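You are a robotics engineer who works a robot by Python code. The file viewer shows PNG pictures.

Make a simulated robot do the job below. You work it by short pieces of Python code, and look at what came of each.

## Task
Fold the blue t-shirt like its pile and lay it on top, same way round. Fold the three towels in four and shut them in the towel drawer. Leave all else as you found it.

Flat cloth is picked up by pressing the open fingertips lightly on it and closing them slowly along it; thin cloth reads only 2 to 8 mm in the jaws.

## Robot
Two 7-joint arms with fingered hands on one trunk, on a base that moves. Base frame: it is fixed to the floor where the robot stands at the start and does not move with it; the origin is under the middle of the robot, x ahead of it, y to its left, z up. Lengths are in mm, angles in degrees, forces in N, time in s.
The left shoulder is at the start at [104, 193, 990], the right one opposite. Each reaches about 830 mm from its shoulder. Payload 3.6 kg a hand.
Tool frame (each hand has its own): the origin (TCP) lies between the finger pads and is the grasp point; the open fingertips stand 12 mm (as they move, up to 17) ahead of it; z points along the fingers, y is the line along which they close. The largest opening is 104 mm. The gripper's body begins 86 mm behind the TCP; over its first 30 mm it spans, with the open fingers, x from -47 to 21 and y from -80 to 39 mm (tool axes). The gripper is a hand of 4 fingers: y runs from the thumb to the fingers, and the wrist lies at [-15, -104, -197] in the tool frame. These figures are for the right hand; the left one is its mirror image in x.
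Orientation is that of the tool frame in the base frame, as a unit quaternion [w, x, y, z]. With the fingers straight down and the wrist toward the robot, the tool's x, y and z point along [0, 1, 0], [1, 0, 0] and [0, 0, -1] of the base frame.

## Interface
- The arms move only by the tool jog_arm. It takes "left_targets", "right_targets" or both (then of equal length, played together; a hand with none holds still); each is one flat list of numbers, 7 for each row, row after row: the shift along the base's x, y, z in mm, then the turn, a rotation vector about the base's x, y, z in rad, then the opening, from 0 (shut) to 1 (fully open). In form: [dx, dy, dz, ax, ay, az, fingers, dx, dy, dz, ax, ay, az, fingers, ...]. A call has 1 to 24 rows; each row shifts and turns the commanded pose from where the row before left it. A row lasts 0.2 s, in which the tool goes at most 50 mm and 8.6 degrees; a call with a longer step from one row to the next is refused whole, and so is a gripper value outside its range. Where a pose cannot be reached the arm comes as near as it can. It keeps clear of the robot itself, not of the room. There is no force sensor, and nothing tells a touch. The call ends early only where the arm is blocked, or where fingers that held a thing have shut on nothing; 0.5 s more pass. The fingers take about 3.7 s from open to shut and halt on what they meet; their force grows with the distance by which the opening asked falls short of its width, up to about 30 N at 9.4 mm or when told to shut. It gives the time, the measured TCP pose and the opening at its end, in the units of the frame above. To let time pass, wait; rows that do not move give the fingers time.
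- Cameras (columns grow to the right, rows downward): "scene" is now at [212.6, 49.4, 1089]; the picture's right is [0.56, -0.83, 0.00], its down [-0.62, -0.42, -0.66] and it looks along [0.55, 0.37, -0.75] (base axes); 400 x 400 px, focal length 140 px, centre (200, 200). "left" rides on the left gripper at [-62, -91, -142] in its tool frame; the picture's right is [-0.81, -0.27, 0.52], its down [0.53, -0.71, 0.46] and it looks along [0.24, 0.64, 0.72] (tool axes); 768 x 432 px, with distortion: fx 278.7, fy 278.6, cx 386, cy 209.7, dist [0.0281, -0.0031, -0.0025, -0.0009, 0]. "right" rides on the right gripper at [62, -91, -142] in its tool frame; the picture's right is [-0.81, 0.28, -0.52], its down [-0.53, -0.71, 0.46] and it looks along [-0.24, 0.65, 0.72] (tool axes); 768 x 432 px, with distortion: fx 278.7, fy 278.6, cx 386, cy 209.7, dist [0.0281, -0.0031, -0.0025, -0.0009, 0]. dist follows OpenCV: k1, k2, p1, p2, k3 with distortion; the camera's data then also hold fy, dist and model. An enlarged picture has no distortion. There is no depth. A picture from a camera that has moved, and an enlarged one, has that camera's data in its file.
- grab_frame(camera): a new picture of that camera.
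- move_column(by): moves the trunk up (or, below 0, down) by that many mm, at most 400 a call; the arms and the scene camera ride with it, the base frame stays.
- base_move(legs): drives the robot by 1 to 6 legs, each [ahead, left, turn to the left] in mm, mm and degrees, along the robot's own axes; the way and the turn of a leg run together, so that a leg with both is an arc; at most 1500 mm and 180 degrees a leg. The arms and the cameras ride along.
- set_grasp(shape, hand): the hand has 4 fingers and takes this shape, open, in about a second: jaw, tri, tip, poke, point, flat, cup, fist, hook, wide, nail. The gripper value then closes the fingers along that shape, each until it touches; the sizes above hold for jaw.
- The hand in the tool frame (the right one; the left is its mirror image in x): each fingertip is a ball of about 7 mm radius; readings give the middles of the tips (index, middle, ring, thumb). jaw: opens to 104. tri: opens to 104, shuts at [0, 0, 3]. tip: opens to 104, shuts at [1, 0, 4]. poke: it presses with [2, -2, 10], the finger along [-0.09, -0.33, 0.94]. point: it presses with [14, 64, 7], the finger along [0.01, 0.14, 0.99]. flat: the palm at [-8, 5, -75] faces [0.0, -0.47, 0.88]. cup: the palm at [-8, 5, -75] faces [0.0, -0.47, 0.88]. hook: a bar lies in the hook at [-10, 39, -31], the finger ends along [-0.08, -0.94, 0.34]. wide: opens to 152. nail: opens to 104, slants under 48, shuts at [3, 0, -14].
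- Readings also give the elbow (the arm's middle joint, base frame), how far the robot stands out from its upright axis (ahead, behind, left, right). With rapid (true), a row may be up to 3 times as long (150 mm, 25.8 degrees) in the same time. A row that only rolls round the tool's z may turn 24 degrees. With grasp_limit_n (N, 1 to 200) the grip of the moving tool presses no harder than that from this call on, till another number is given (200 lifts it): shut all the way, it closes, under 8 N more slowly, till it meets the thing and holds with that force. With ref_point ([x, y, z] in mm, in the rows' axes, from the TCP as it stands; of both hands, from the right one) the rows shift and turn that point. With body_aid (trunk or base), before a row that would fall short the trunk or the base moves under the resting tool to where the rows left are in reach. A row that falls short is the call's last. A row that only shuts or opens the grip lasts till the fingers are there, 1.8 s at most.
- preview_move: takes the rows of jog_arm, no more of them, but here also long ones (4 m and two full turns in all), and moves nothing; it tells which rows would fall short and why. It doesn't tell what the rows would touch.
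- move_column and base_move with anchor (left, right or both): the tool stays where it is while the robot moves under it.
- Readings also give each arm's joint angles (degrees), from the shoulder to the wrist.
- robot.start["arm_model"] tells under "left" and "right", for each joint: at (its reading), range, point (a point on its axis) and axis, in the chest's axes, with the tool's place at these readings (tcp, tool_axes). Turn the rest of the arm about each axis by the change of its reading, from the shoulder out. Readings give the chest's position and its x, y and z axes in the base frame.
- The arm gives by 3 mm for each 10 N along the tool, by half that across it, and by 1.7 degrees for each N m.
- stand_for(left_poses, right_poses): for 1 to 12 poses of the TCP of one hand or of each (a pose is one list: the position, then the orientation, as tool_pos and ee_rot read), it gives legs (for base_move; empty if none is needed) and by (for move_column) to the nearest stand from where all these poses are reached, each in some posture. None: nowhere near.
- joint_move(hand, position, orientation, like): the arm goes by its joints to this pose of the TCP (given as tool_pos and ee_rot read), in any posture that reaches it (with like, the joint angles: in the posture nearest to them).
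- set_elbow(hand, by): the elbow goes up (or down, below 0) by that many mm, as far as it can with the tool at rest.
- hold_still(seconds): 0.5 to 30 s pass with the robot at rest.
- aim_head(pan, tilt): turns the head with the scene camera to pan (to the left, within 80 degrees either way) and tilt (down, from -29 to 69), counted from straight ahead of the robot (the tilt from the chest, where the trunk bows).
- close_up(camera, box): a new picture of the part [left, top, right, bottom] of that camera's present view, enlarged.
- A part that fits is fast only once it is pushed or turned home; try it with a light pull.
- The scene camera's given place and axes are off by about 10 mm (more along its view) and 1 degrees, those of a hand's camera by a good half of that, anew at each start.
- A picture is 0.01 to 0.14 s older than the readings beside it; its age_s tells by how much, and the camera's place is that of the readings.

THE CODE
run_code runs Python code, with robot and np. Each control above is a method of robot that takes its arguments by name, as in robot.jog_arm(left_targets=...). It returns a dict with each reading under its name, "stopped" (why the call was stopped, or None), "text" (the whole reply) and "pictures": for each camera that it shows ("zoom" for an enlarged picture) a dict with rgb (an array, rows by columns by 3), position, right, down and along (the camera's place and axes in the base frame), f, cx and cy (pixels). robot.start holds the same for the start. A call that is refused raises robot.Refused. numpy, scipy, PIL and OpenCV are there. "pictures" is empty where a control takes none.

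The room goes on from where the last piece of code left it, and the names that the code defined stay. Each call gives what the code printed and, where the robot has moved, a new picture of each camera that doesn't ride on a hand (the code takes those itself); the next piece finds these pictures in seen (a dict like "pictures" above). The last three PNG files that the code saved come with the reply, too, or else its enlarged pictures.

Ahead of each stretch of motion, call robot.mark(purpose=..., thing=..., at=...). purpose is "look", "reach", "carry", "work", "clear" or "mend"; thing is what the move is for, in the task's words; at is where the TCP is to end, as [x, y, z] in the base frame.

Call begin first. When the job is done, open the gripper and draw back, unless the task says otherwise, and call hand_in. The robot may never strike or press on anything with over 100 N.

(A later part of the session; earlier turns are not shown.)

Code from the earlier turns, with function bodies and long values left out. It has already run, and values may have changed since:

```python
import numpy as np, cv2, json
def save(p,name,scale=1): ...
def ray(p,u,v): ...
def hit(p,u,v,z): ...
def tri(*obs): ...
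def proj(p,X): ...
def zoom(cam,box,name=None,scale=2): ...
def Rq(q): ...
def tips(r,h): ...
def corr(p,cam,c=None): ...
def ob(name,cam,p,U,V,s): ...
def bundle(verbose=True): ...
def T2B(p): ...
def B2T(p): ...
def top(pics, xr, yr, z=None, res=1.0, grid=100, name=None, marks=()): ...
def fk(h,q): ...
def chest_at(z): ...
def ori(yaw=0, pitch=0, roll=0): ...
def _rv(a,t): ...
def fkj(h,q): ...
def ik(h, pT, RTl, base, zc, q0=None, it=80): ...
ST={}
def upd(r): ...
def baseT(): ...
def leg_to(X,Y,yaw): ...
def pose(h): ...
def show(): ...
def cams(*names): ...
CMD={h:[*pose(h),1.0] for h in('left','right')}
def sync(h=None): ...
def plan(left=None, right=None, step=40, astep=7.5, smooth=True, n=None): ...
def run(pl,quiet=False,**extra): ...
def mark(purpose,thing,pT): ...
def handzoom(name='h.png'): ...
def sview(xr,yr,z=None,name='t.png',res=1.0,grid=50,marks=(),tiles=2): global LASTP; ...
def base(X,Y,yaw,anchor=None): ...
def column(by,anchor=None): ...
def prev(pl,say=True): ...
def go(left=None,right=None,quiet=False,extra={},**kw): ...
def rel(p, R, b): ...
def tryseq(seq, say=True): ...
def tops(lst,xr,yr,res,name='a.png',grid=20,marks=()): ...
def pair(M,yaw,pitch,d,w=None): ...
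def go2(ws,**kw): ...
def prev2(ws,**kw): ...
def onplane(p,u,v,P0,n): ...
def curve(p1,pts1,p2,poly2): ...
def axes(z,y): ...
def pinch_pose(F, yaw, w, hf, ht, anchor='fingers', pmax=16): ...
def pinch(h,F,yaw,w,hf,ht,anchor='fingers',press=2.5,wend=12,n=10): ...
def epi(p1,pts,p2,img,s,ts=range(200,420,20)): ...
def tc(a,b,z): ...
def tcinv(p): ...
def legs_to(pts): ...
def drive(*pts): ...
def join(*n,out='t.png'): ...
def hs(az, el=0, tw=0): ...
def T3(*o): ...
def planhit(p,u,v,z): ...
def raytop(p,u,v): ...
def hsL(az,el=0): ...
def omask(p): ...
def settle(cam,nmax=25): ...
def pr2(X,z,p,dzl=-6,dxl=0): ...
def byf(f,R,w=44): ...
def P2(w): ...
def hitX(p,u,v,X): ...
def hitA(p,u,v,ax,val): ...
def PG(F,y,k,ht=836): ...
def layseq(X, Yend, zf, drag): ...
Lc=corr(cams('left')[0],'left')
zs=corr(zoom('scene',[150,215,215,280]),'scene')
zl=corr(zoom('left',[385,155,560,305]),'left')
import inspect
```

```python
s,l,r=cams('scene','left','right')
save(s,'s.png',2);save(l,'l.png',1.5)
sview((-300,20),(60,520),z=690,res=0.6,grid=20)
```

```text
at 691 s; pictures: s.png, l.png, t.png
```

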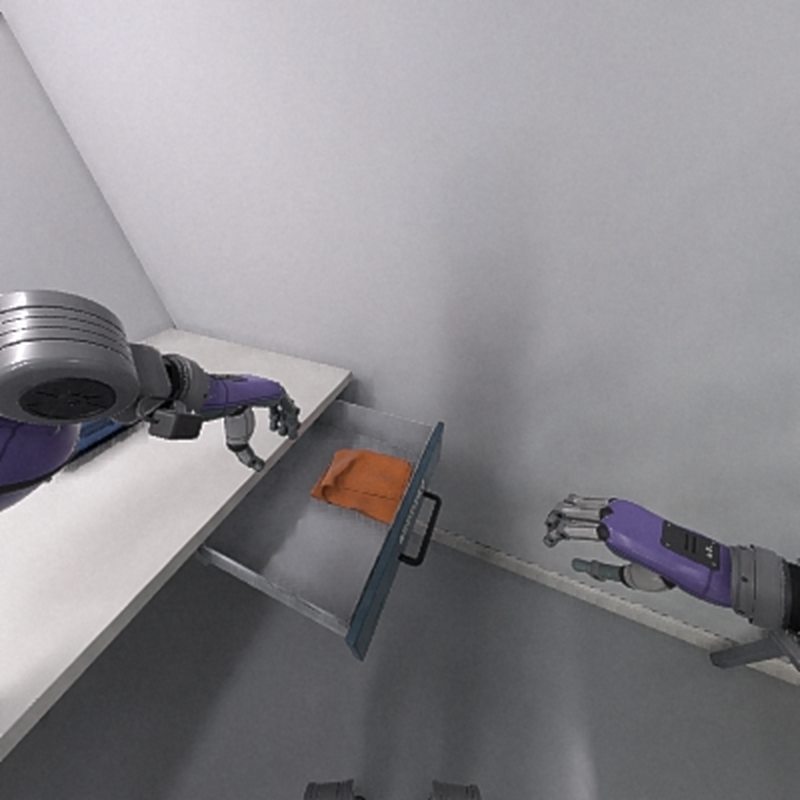

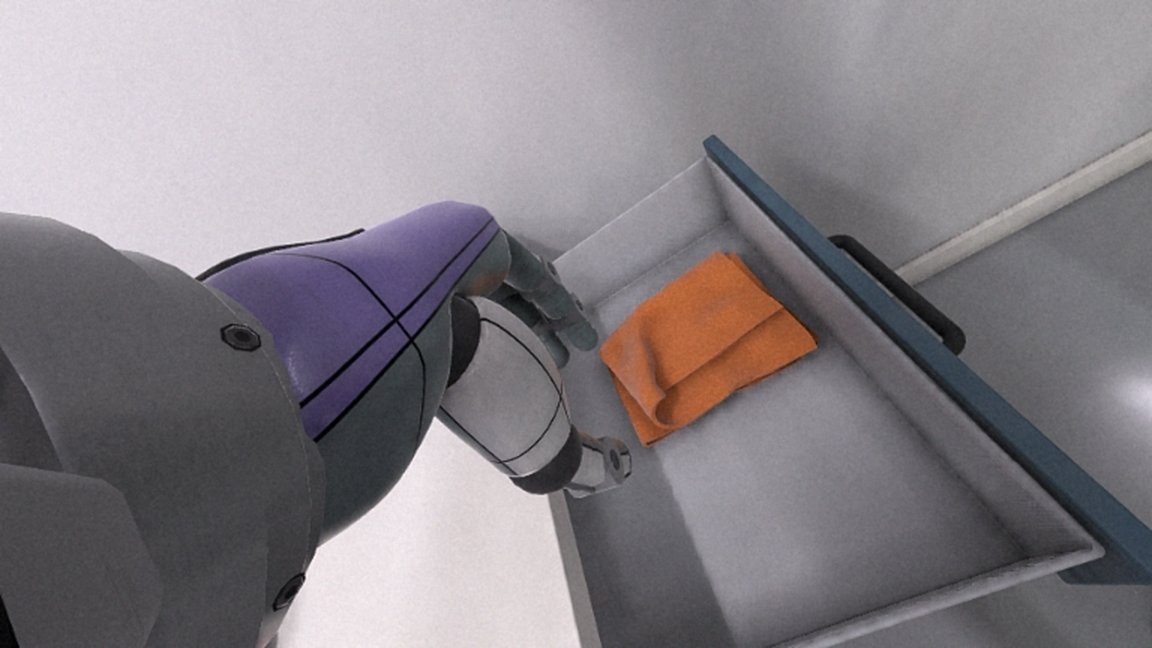

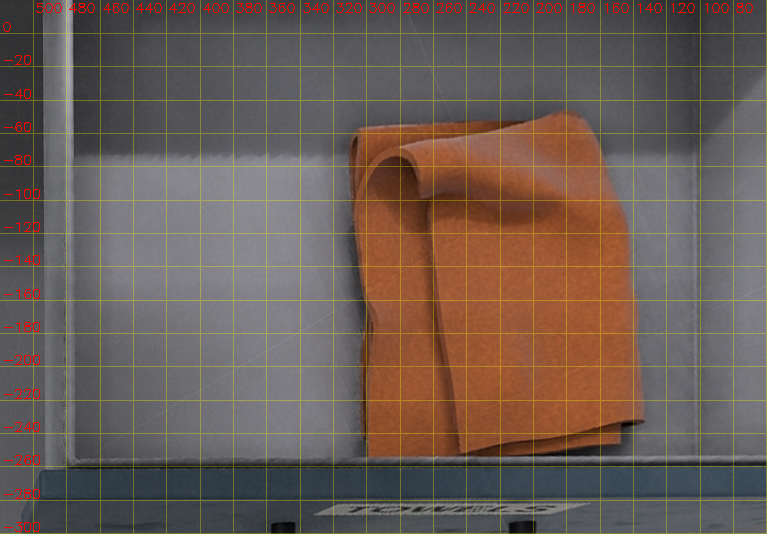

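```python
F=(-188,231);w=32
p,R=pinch_pose(F,-94,w,691.5,690.5)
print(p)
mark('mend','orange towel',p)
go(left=[([-165,300,830],R,w),(p+[0,5,50],R,w),(p+[0,0,12],R,w)],step=35)
zl2=corr(zoom('left',[300,130,620,370],'zl.png',2),'left')
zs2=corr(zoom('scene',[140,205,225,290],'zs.png',2),'scene')
print(B2T(tips(ST,'left')).round(1), zl2['rgb'].shape, zs2['rgb'].shape)
```

```text
[-186.38281708  254.12679329  701.24520522]
left [-187.4  253.8  713.4] err [-1.  -0.4  0.2] w 33.5 tipz [3.7, 3.4, -0.2, 3.2] q [ 64.  30. -58.  95.  25. -55.  31.]
[[-195.1  231.2  711. ]
 [-178.7  230.2  711.2]
 [-161.3  229.2  714.8]
 [-185.7  278.   708.9]] (435, 768, 3) (400, 400, 3)
at 693 s; pictures: scene, zl.png, zs.png
```

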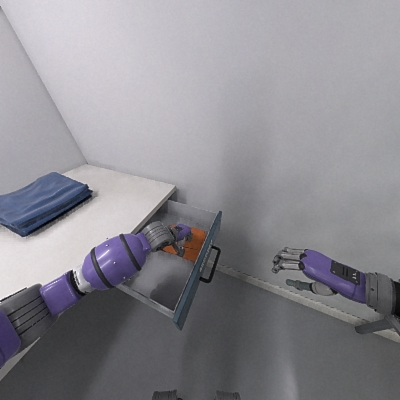

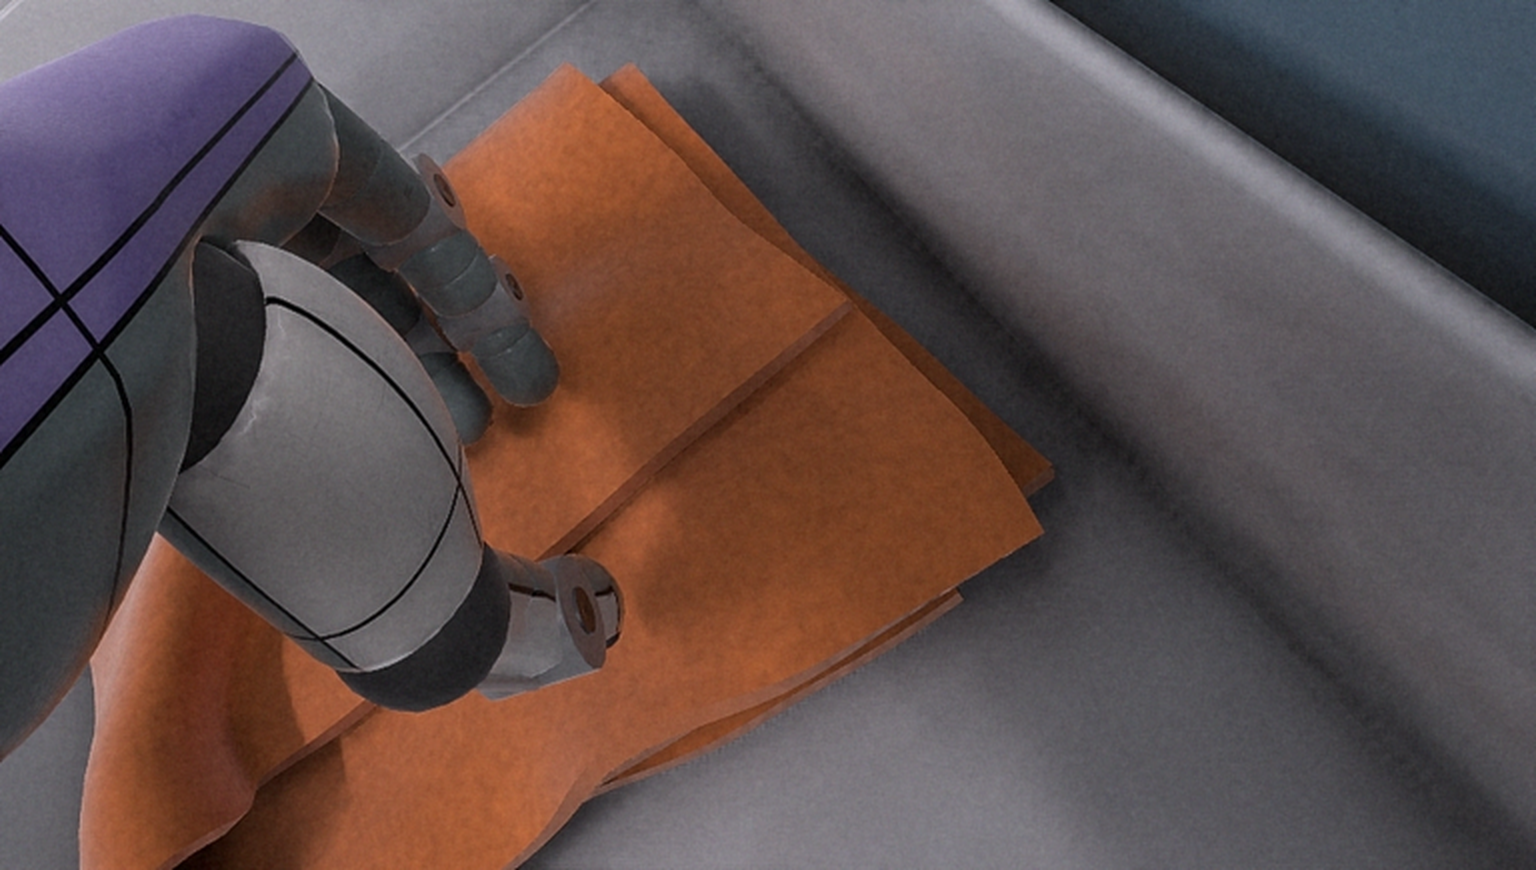

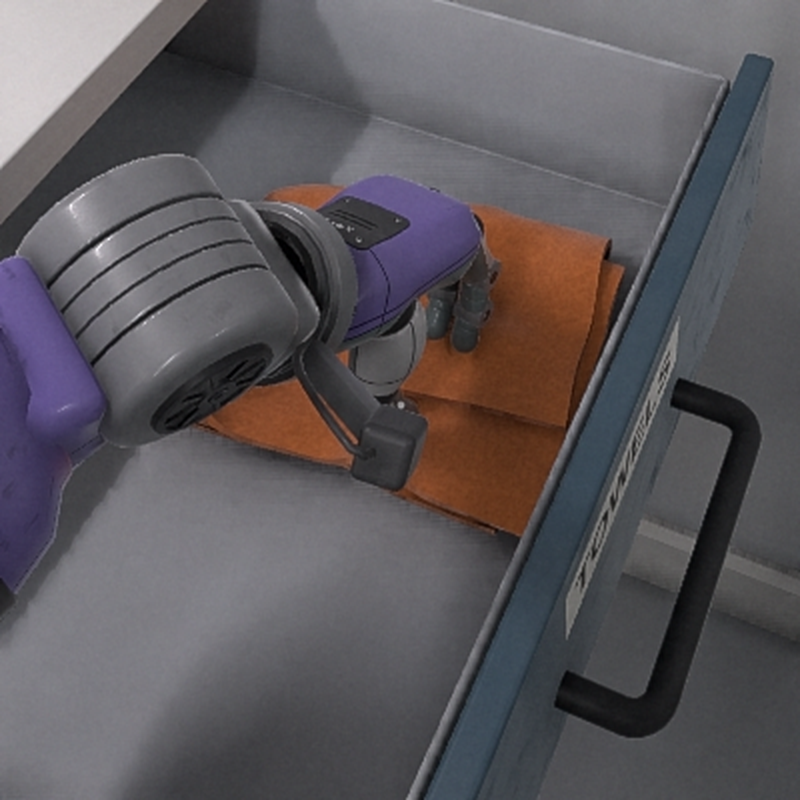

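```python
l0=corr(l,'left')
print('corner',T3((zl2,848,302,2),(zs2,567,426,2)),T3((zl2,848,302,2),(l0,783,306,1.5)),T3((zl2,848,302,2),(l0,783,306,1.5),(zs2,567,426,2)))
print('2nd corner',T3((zl2,1043,531,2),(l0,818,347,1.5)))
print('fold corner',T3((zl2,568,64,2),(l0,722,251,1.5),(zs2,608,240,2)))
for z in (688,692,696):
    print(z,[hitA(zl2,u/2,v/2,2,z)[:2] for u,v in [(848,302),(700,417),(600,503),(545,550),(350,712),(1043,531),(750,692),(600,765)]])
zl3=corr(zoom('left',[380,190,500,280],'zl.png',1.6),'left')
```

```text
corner (array([-253.,  244.,  693.]), [0.3, 0.3]) (array([-254.,  236.,  682.]), [0.0, 0.0]) (array([-253.,  242.,  691.]), [0.5, 1.0, 0.9])
2nd corner (array([-256.,  290.,  675.]), [0.0, 0.0])
fold corner (array([-236.,  146.,  703.]), [0.8, 1.3, 1.6])
688 [array([-253.,  240.]), array([-217.,  244.]), array([-192.,  248.]), array([-177.,  250.]), array([-125.,  257.]), array([-255.,  295.]), array([-202.,  294.]), array([-172.,  292.])]
692 [array([-253.,  243.]), array([-218.,  246.]), array([-193.,  250.]), array([-179.,  252.]), array([-127.,  259.]), array([-254.,  296.]), array([-203.,  295.]), array([-174.,  293.])]
696 [array([-253.,  246.]), array([-219.,  249.]), array([-194.,  253.]), array([-180.,  255.]), array([-130.,  262.]), array([-254.,  298.]), array([-203.,  296.]), array([-175.,  294.])]
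at 693 s; pictures: zl.png
```

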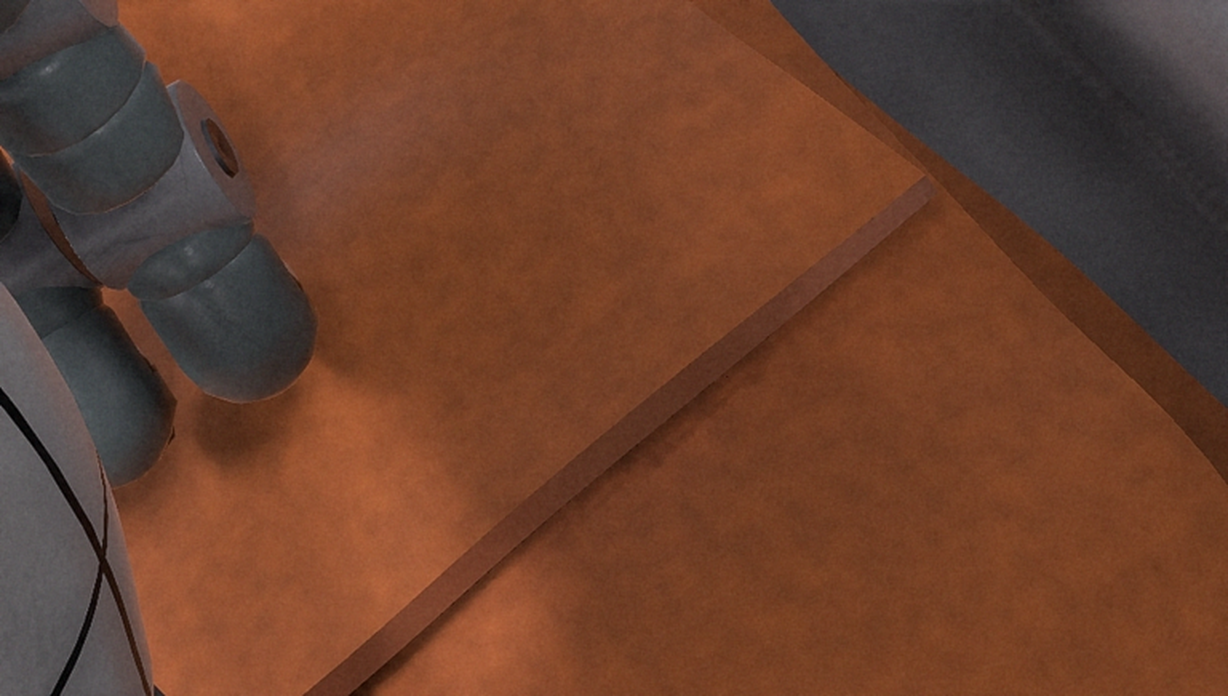

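```python
F=(-188,230);hf,ht=690,690
p,R=pinch_pose(F,-94,32,hf,ht)
go(left=[(p-[0,0,3],R,32)],n=3)
print(B2T(tips(ST,'left')).round(1))
zl3=corr(zoom('left',[360,190,500,320],'zl.png',1.6),'left')
```

```text
left [-187.2  252.7  698.1] err [-0.8 -0.4  0.9] w 33.5 tipz [3.7, 3.4, -0.2, 3.2] q [ 65.  29. -60.  92.  25. -53.  31.]
[[-194.9  230.1  695.2]
 [-178.5  229.2  695.5]
 [-161.1  228.2  699.1]
 [-185.6  277.   694. ]]
at 694 s; pictures: scene, zl.png
```

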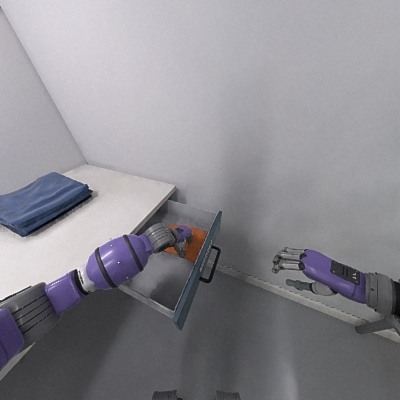

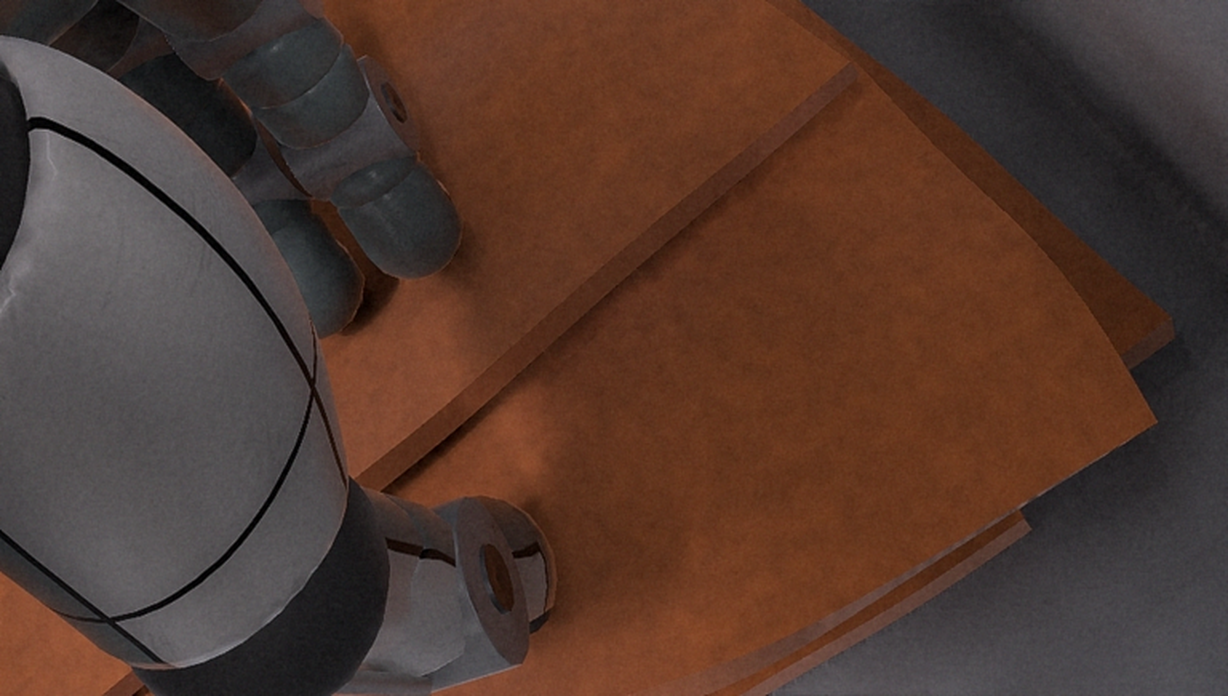

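```python
ws=[]
for k in (26,19,12):
    p,R=pinch_pose(F,-94,k,hf,ht);ws.append((p-[0,0,4],R,k))
go(left=ws,n=8,smooth=False)
print(B2T(tips(ST,'left')).round(1))
zl3=corr(zoom('left',[360,190,500,320],'zl.png',1.6),'left')
```

```text
left [-188.1  242.8  697. ] err [-1.1 -0.4  0.8] w 12.2 tipz [2.4, 3.3, 0.5, 0.9] q [ 65.  28. -59.  90.  25. -51.  30.]
[[-195.1  233.1  695.2]
 [-178.4  230.6  694.3]
 [-161.   231.5  697. ]
 [-189.   249.1  695.7]]
at 696 s; pictures: scene, zl.png
```

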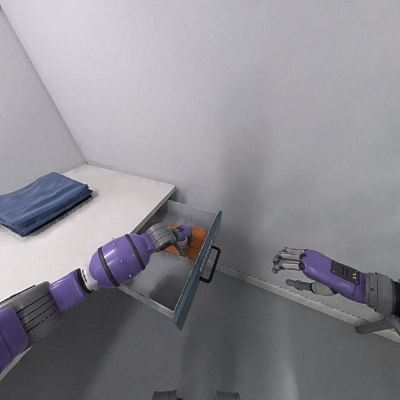

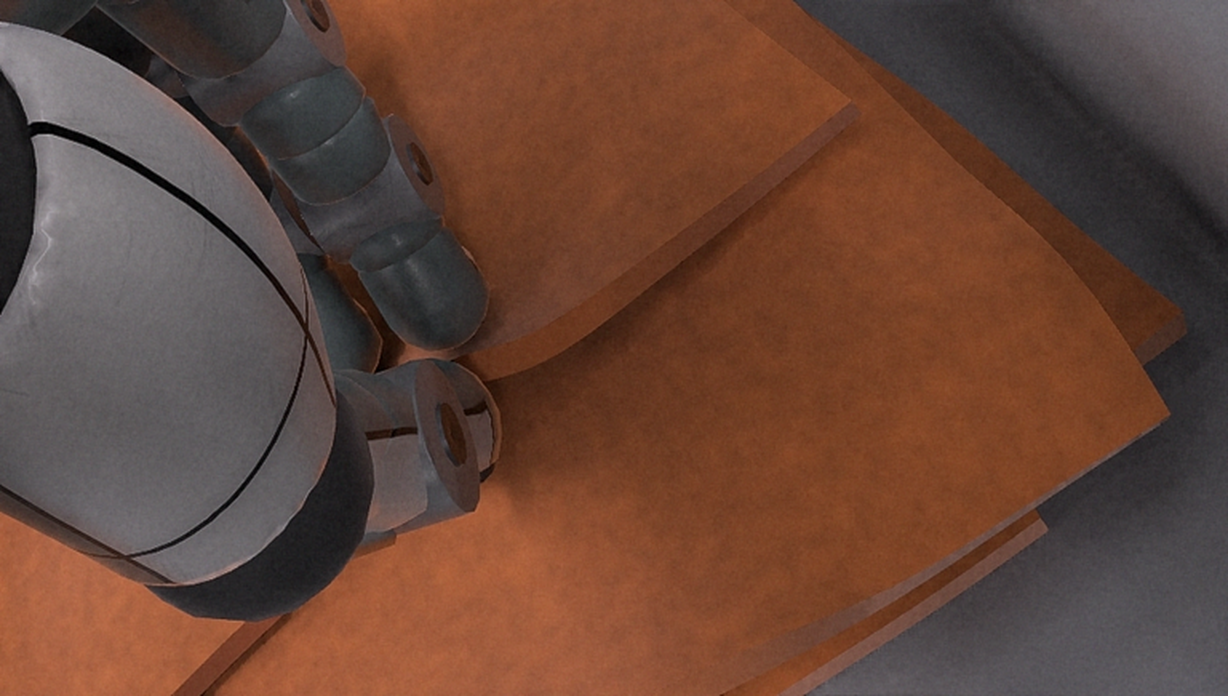

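```python
go(left=[(None,None,0)],n=3)
print(B2T(tips(ST,'left')).round(1))
p0=CMD['left'][0].copy()
go(left=[(p0+[-1,8,9],None,0)],n=2)
print(B2T(tips(ST,'left')).round(1))
zl3=corr(zoom('left',[320,150,560,340],'zl.png',1.6),'left')
```

```text
left [-188.1  242.5  696.2] err [-1.1 -0.6 -0. ] w 3.5 tipz [3.0, 2.0, -0.1, -1.9] q [ 65.  28. -59.  90.  25. -51.  30.]
[[-195.3  233.7  693.8]
 [-177.1  236.   694.5]
 [-161.   235.2  696.5]
 [-188.6  238.4  698.3]]
STOPPED: stopped in row 2 (left hand): the held thing left the tool; the commanded pose is now the measured one
OFF PLAN after rows 0 2 time: 699.0
left_tool_pos: [534.1, 37.8, 705.3]
left_ee_rot: [0.029, 0.983, 0.18, 0.004]
left_gripper_width: 0.0
left_shape: jaw
left_fingertips: [[-6.8, 4.8, 4.8], [11.7, 2.4, 4.5], [27.7, 0.5, 0.1], [2.4, 3.2, 1.7]]
left_joint angles: [64.2, 29.2, -58.8, 93.1, 24.3, -53.2, 31.2]
left_elbow: [506.0, 439.9, 921.0]
right_tool_pos: [202.5, -29.5, 878.9]
right_ee_rot: [0.16, 0.645, 0.725, 0.181]
right_gripper_width: 28.8
right_shape: jaw
right_fingertips: [[5.4, 20.5, 3.8], [-11.1, 22.2, 4.3], [-27.9, 21.5, 0.6], [0.2, -23.3, 2.8]]
right_joint angles: [37.7, 106.5, -55.6, 134.5, 52.8, 19.7, 10.3]
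left [-189.2  251.1  705.3] y [-0.07 -1.    0.06] z [-0.01 -0.06 -1.  ] w 0.0 q [ 64.  29. -59.  93.  24. -53.  31.] el [-46. 628. 921.]
right [-518.5  328.8  878.9] y [ 0.84 -0.27  0.47] z [ 0.45 -0.14 -0.88] w 28.8 q [ 38. 106. -56. 134.  53.  20.  10.] el [-871.  473. 1214.]
base [-439.5  736.   -67.8] chest z 1156.9 t 699.0
Traceback (most recent call last):
  File "code233", line 4, in <module>
    go(left=[(p0+[-1,8,9],None,0)],n=2)
    ~~^^^^^^^^^^^^^^^^^^^^^^^^^^^^^^^^^
  File "code31", line 15, in go
    return run(pl,quiet,**extra)
  File "code14", line 66, in run
    print('OFF PLAN after rows',a,b,r['text'][:600]);sync();show();raise RuntimeError('off plan')
                                                                   ^^^^^^^^^^^^^^^^^^^^^^^^^^^^^^
RuntimeError: off plan
at 699 s; pictures: scene
```

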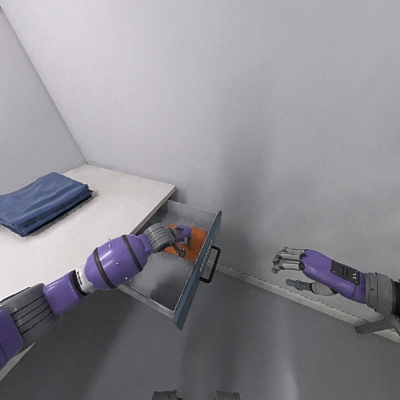

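```python
zl3=corr(zoom('left',[320,150,560,340],'zl.png',1.6),'left')
print(B2T(tips(ST,'left')).round(1))
```

```text
[[-196.3  246.5  700.8]
 [-177.7  247.6  700.9]
 [-161.6  248.6  705.2]
 [-187.   247.6  703.8]]
at 700 s; pictures: zl.png
```

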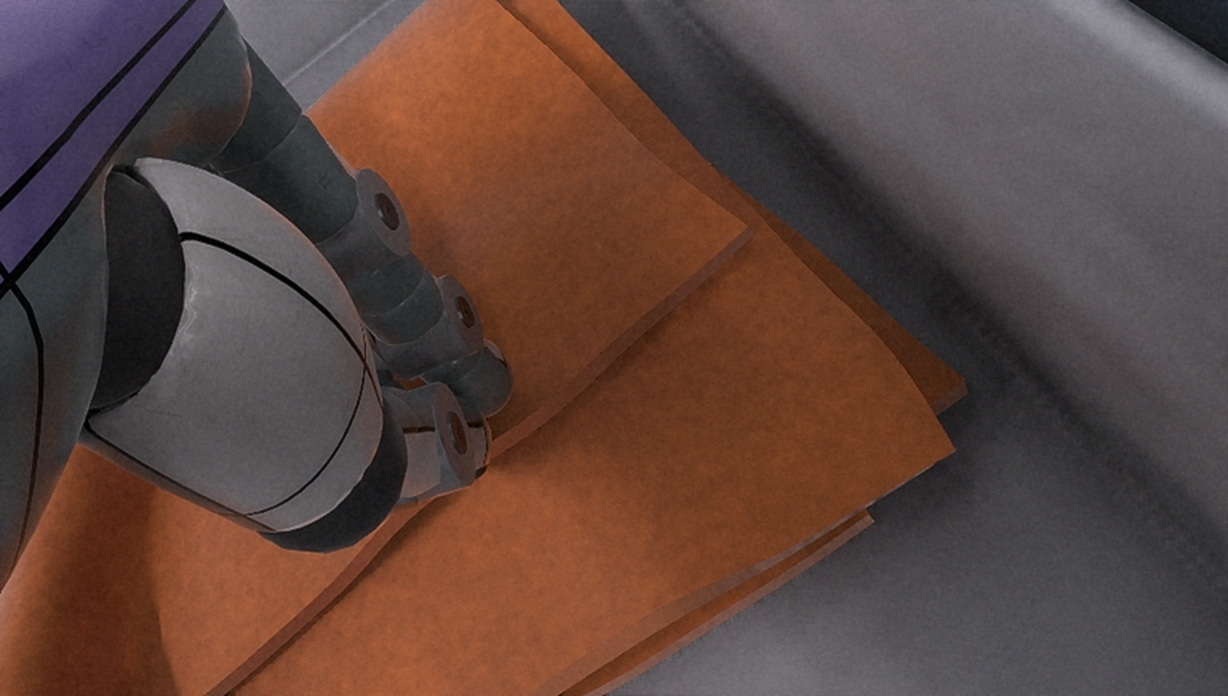

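```python
s_=1.6
for z in (690,696):
    print(z,[hitA(zl3,u/s_,v/s_,2,z)[:2] for u,v in [(748,228),(650,312),(600,357),(540,408),(500,437),(400,510),(330,585),(230,680),(955,450),(800,545),(650,628)]])
zs2=corr(zoom('scene',[160,220,215,275],'zs.png',2),'scene')
```

```text
690 [array([-252.,  242.]), array([-229.,  245.]), array([-217.,  248.]), array([-203.,  250.]), array([-193.,  250.]), array([-169.,  252.]), array([-151.,  257.]), array([-124.,  263.]), array([-256.,  294.]), array([-230.,  294.]), array([-203.,  294.])]
696 [array([-252.,  246.]), array([-230.,  249.]), array([-218.,  251.]), array([-204.,  254.]), array([-195.,  254.]), array([-172.,  255.]), array([-154.,  261.]), array([-129.,  266.]), array([-255.,  296.]), array([-230.,  297.]), array([-205.,  296.])]
at 700 s; pictures: zs.png
```

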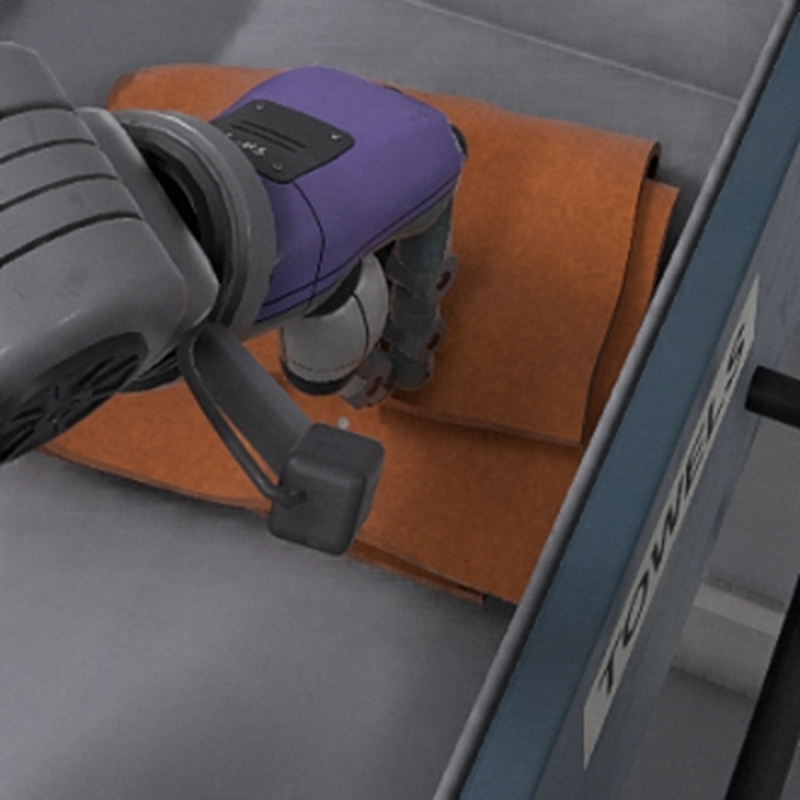

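```python
F=(-190,218);hf,ht=690,689;w=42
p,R=pinch_pose(F,-94,w,hf,ht)
mark('mend','orange towel',p)
go(left=[(CMD['left'][0]+[0,0,12],R,16),(p+[0,0,16],R,w),(p+[0,0,12],R,w)],n=7,quiet=True)
go(left=[(p-[0,0,4],R,w)],n=2)
print(B2T(tips(ST,'left')).round(1))
ws=[]
for k in (34,27,20):
    p,R=pinch_pose(F,-94,k,hf,ht);ws.append((p-[0,0,4],R,k))
go(left=ws,n=7,smooth=False)
print(B2T(tips(ST,'left')).round(1))
zl3=corr(zoom('left',[340,170,520,330],'zl.png',1.6),'left')
```

```text
left [-188.   246.   695.6] err [ 0.1 -0.1 -0.1] w 42.0 tipz [3.8, 3.7, -0.4, 2.8] q [ 64.  28. -59.  90.  25. -52.  30.]
[[-195.7  217.9  693.1]
 [-179.2  216.9  693.3]
 [-161.3  216.   697.4]
 [-184.9  274.   691.5]]
left [-189.1  235.   695.7] err [-0.3 -0.3 -0. ] w 19.2 tipz [3.7, 3.0, 0.4, 2.7] q [ 65.  26. -59.  88.  24. -51.  30.]
[[-196.6  218.3  693.1]
 [-179.3  217.4  693.8]
 [-162.8  215.5  696.5]
 [-187.5  252.9  691.8]]
at 705 s; pictures: scene, zl.png
```

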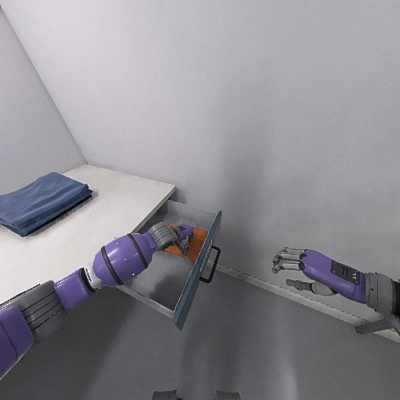

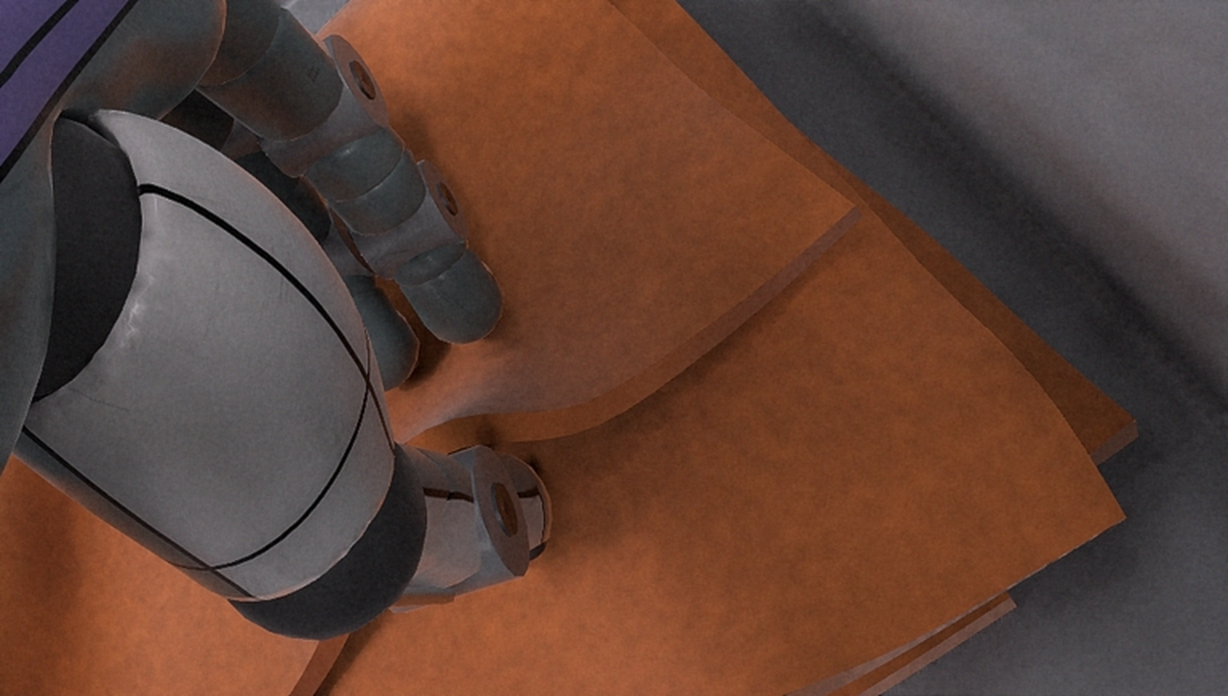

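```python
ws=[]
for k in (12,):
    p,R=pinch_pose(F,-94,k,hf,ht);ws.append((p-[0,0,3.5],R,k))
go(left=ws,n=3,smooth=False,quiet=True)
go(left=[(None,None,0)],n=3)
print(B2T(tips(ST,'left')).round(1))
zl3=corr(zoom('left',[340,170,520,330],'zl0.png',1.2),'left')
p0=CMD['left'][0].copy()
go(left=[(p0+[-1,6,9],None,0),(p0+[-3,20,14],None,0)],n=4)
print(B2T(tips(ST,'left')).round(1))
zl3=corr(zoom('left',[300,130,580,360],'zl.png',1.6),'left')
```

```text
left [-188.6  231.8  696.3] err [0.5 0.5 0.1] w 4.0 tipz [2.7, 3.4, 0.8, -0.1] q [ 64.  27. -58.  88.  23. -49.  30.]
[[-197.1  225.3  694.3]
 [-178.7  222.4  693.7]
 [-161.2  223.9  696. ]
 [-189.6  234.8  696.1]]
left [-192.1  251.1  709.7] err [-0.1 -0.2 -0.5] w 1.8 tipz [3.8, 3.1, 0.9, 1.3] q [ 62.  30. -57.  95.  22. -52.  32.]
[[-198.2  243.7  706.6]
 [-182.5  242.5  707.3]
 [-164.3  246.1  709.1]
 [-191.4  252.9  708.2]]
at 709 s; pictures: scene, zl0.png, zl.png
```

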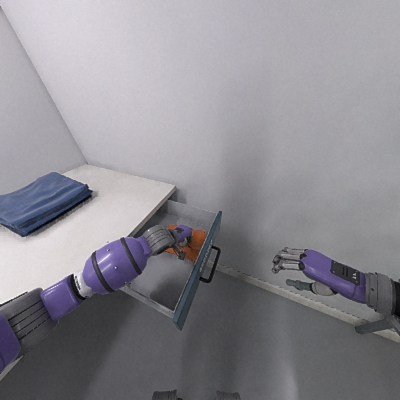

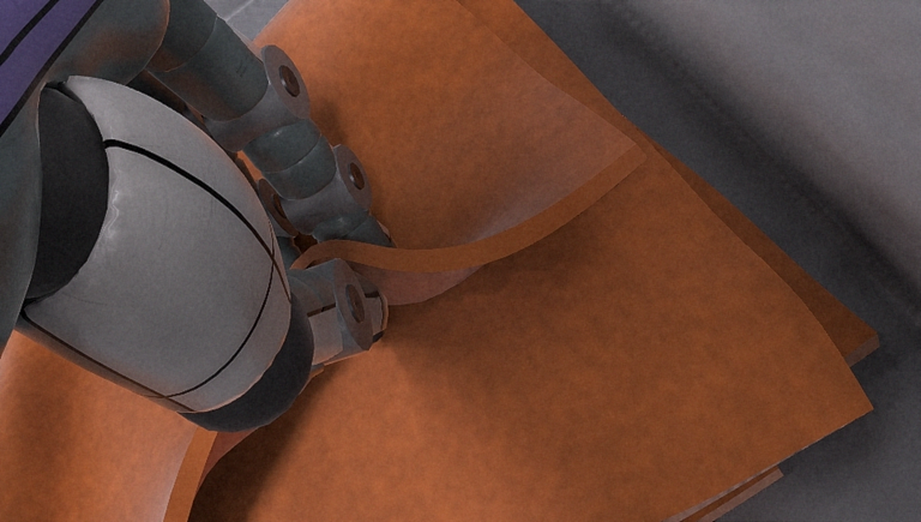

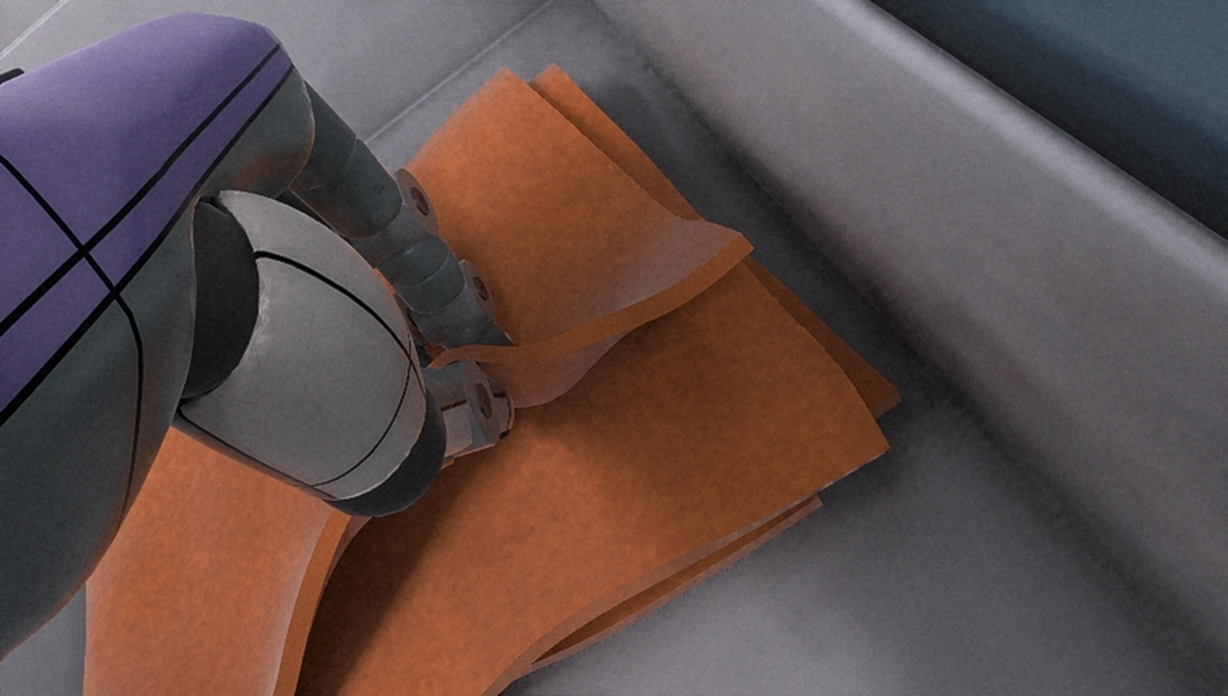

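```python
p1=CMD['left'][0].copy()
go(left=[(p1+[-2,14,-1],None,0),(p1+[-3,23,-6],None,0)],n=4)
print(B2T(tips(ST,'left')).round(1))
zl3=corr(zoom('left',[300,130,580,360],'zl.png',1.6),'left')
zs2=corr(zoom('scene',[150,215,215,280],'zs.png',2),'scene')
```

```text
left [-195.   274.9  703.7] err [ 0.   0.6 -0.5] w 1.8 tipz [3.8, 3.1, 0.9, 1.3] q [ 59.  32. -57.  99.  19. -53.  34.]
[[-201.1  267.5  700.7]
 [-185.4  266.2  701.3]
 [-167.2  269.9  703. ]
 [-194.3  276.7  702.2]]
at 710 s; pictures: scene, zl.png, zs.png
```

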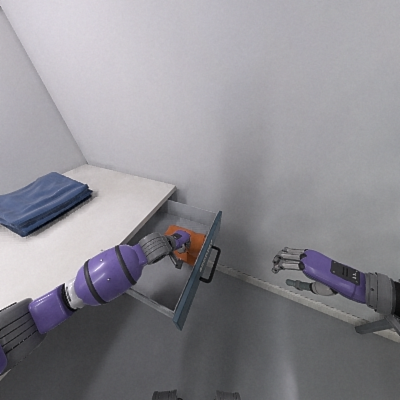

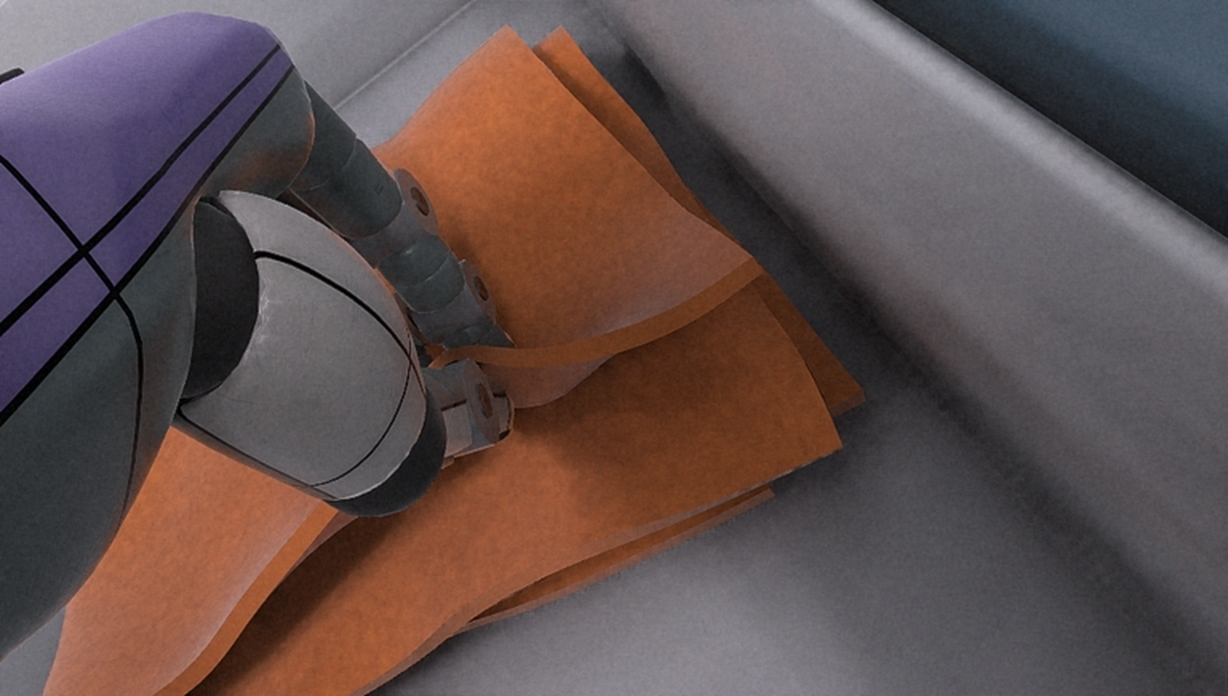

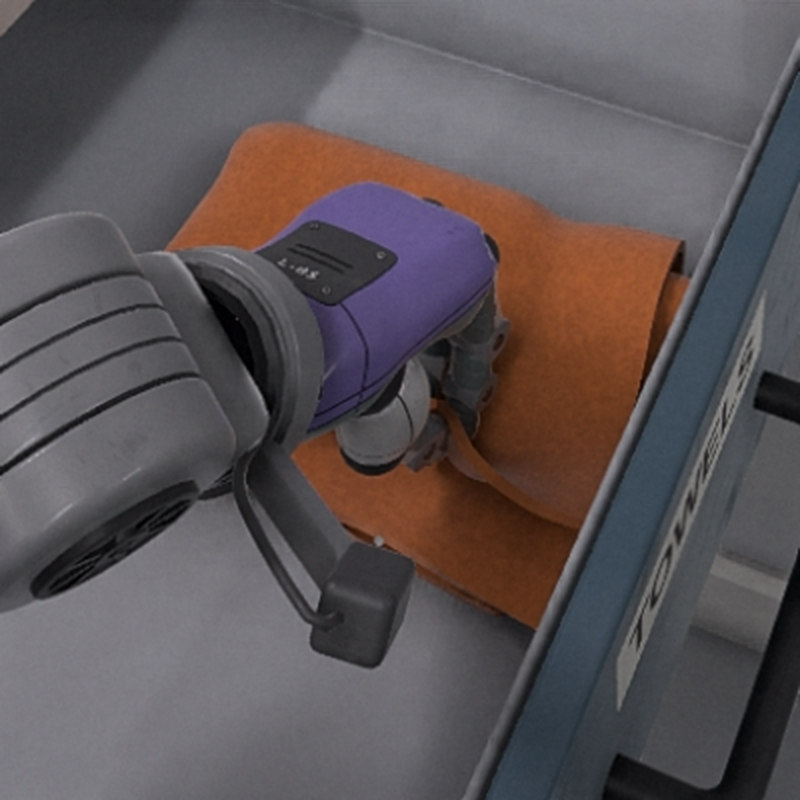

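```python
for nm,u,v,z in [('2nd',842,445,686),('3rd',863,400,680),('bottom',772,487,677),('top corner',752,258,700),('fold',508,27,700),('fold2',558,27,695)]:
    print(nm,hitA(zl3,u/1.6,v/1.6,2,z))
for nm,u,v,z in [('3rd',1053,465,680),('bottom',960,595,677),('2nd',1043,531,686),('fold',568,64,700),('fold2',634,64,695)]:
    print('before',nm,hitA(zl2,u/2,v/2,2,z))
```

```text
2nd [-253.  314.  686.]
3rd [-261.  306.  680.]
bottom [-238.  310.  677.]
top corner [-260.  279.  700.]
fold [-248.  160.  700.]
fold2 [-260.  169.  695.]
before 3rd [-263.  284.  680.]
before bottom [-239.  293.  677.]
before 2nd [-255.  294.  686.]
before fold [-235.  143.  700.]
before fold2 [-248.  152.  695.]
at 710 s; pictures: none, as the robot has not moved
```

```python
F=(-196,266)
ws=[]
for k,ht_ in ((0,690),(16,693),(32,696),(50,696)):
    p,R=pinch_pose(F,-95,k,690,ht_);ws.append((p-[0,0,2],R,k))
mark('mend','orange towel',ws[-1][0])
go(left=ws,n=11,smooth=False)
print(B2T(tips(ST,'left')).round(1))
zl3=corr(zoom('left',[300,130,580,360],'zl.png',1.6),'left')
zs2=corr(zoom('scene',[150,215,215,280],'zs.png',2),'scene')
```

```text
left [-193.   297.6  701.4] err [0.2 0.1 0.2] w 47.0 tipz [4.3, 4.5, 1.3, 3.0] q [ 63.  32. -60. 100.  28. -62.  31.]
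[[-201.8  265.3  694.7]
 [-184.5  266.   694.7]
 [-167.5  263.2  697.9]
 [-189.4  329.3  700.7]]
at 713 s; pictures: scene, zl.png, zs.png
```

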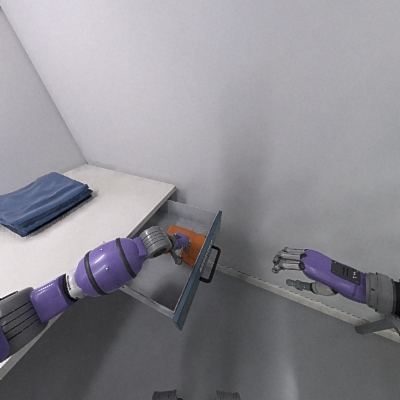

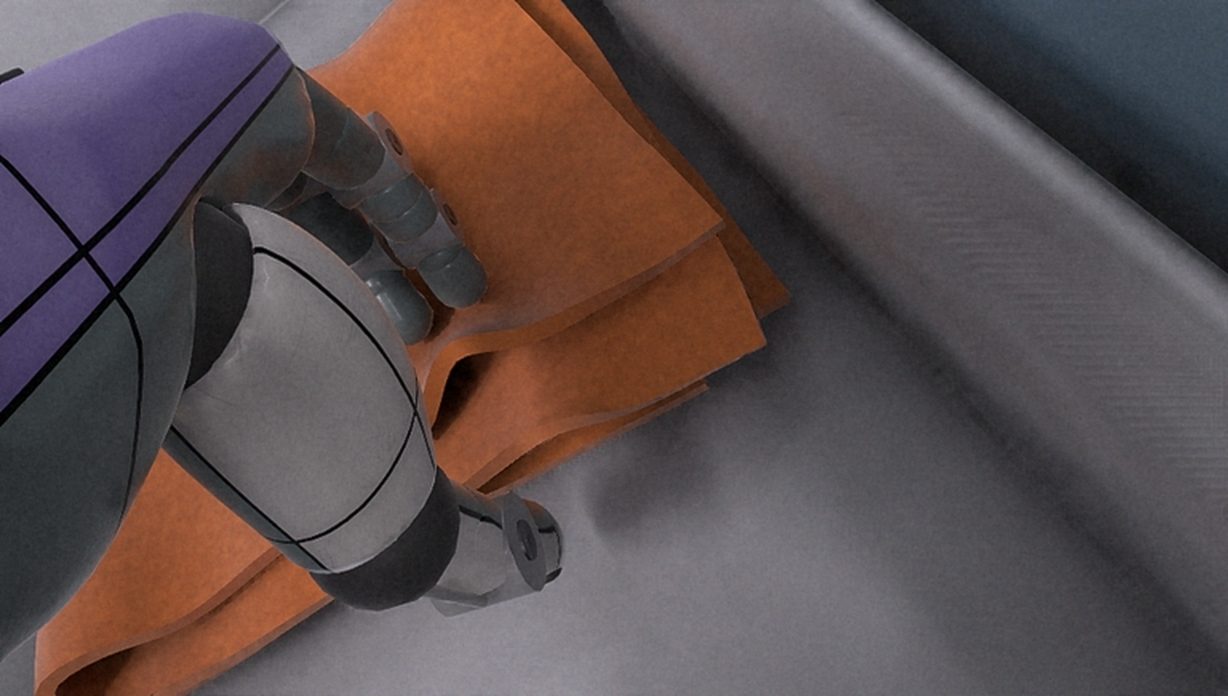

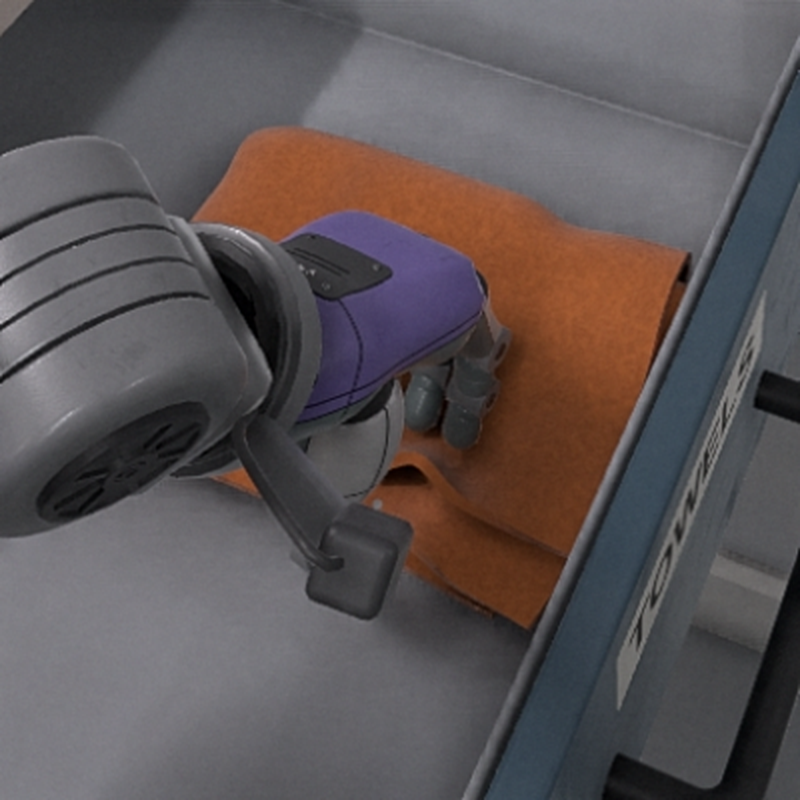

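```python
show()
zl3=corr(zoom('left',[300,130,580,360],'zl.png',1.6),'left')
for nm,u,v,z in [('top',722,222,690),('2nd',765,343,686),('3rd',790,295,680),('bottom',706,383,677),('bottom edge',490,490,677),('2nd edge',300,615,686),('top edge',270,548,690),('loop',50,690,690)]:
    print(nm,hitA(zl3,u/1.6,v/1.6,2,z))
print(B2T(tips(ST,'left')).round(1))
```

```text
left [-193.   297.6  701.4] y [-0.09 -0.99 -0.07] z [ 0.01  0.07 -1.  ] w 47.0 q [ 63.  32. -60. 100.  28. -62.  31.] el [-36. 642. 923.]
right [-518.6  328.8  878.9] y [ 0.84 -0.27  0.47] z [ 0.45 -0.14 -0.88] w 28.8 q [ 38. 107. -56. 135.  53.  20.  10.] el [-871.  473. 1214.]
base [-439.5  736.   -67.8] chest z 1156.2 t 713.0
top [-259.  289.  690.]
2nd [-250.  315.  686.]
3rd [-261.  307.  680.]
bottom [-236.  312.  677.]
bottom edge [-180.  305.  677.]
2nd edge [-127.  308.  686.]
top edge [-127.  291.  690.]
loop [-50. 288. 690.]
[[-201.8  265.3  694.7]
 [-184.5  266.   694.7]
 [-167.5  263.2  697.9]
 [-189.4  329.3  700.7]]
at 713 s; pictures: zl.png
```

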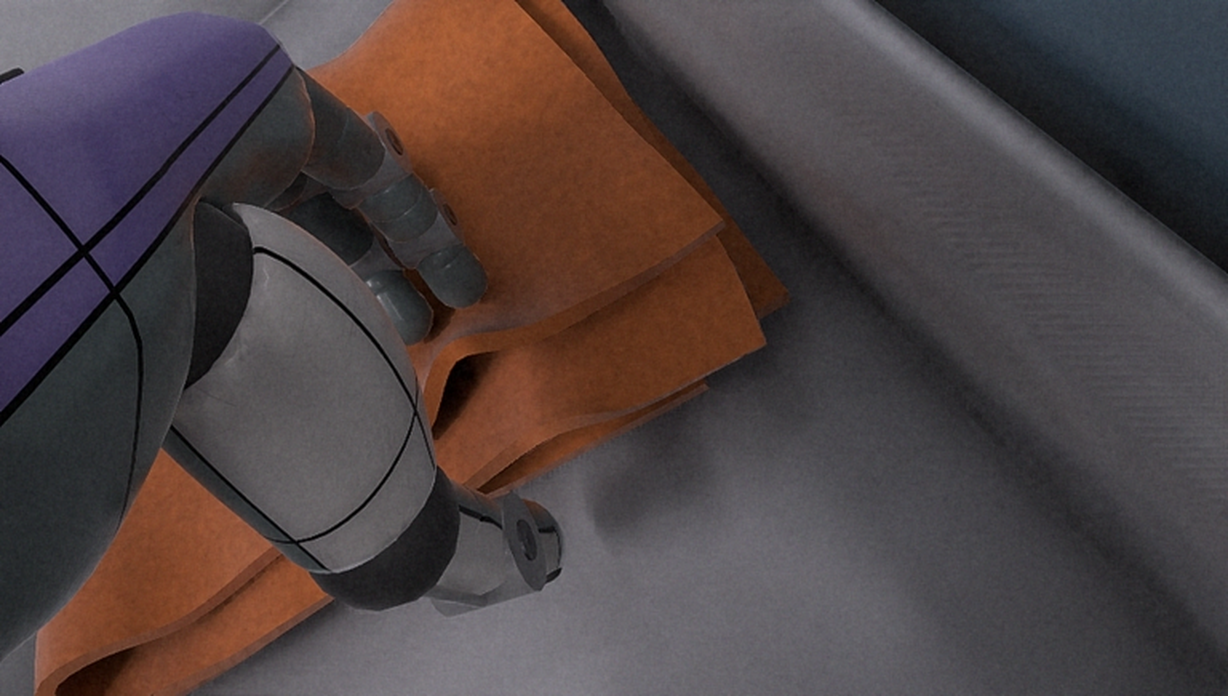

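```python
F=np.array([-196,266.])
p,R=pinch_pose(F,-95,42,688.5,674)
mark('carry','orange towel',p+[4,-52,0])
go(left=[(p,R,42),(p+[2,-26,0],R,42)],n=7,smooth=False)
print(B2T(tips(ST,'left')).round(1))
zl3=corr(zoom('left',[300,130,580,360],'zl.png',1.6),'left')
zs2=corr(zoom('scene',[150,215,215,280],'zs.png',2),'scene')
```

```text
left [-191.9  267.6  691.8] err [-0.3 -0.3  0.2] w 42.2 tipz [3.6, 4.0, 1.2, 3.2] q [ 53.  33. -56.  98.   8. -38.  39.]
[[-200.   239.6  696.3]
 [-183.9  238.7  695.7]
 [-166.   236.5  698.8]
 [-189.3  294.1  680.8]]
at 715 s; pictures: scene, zl.png, zs.png
```

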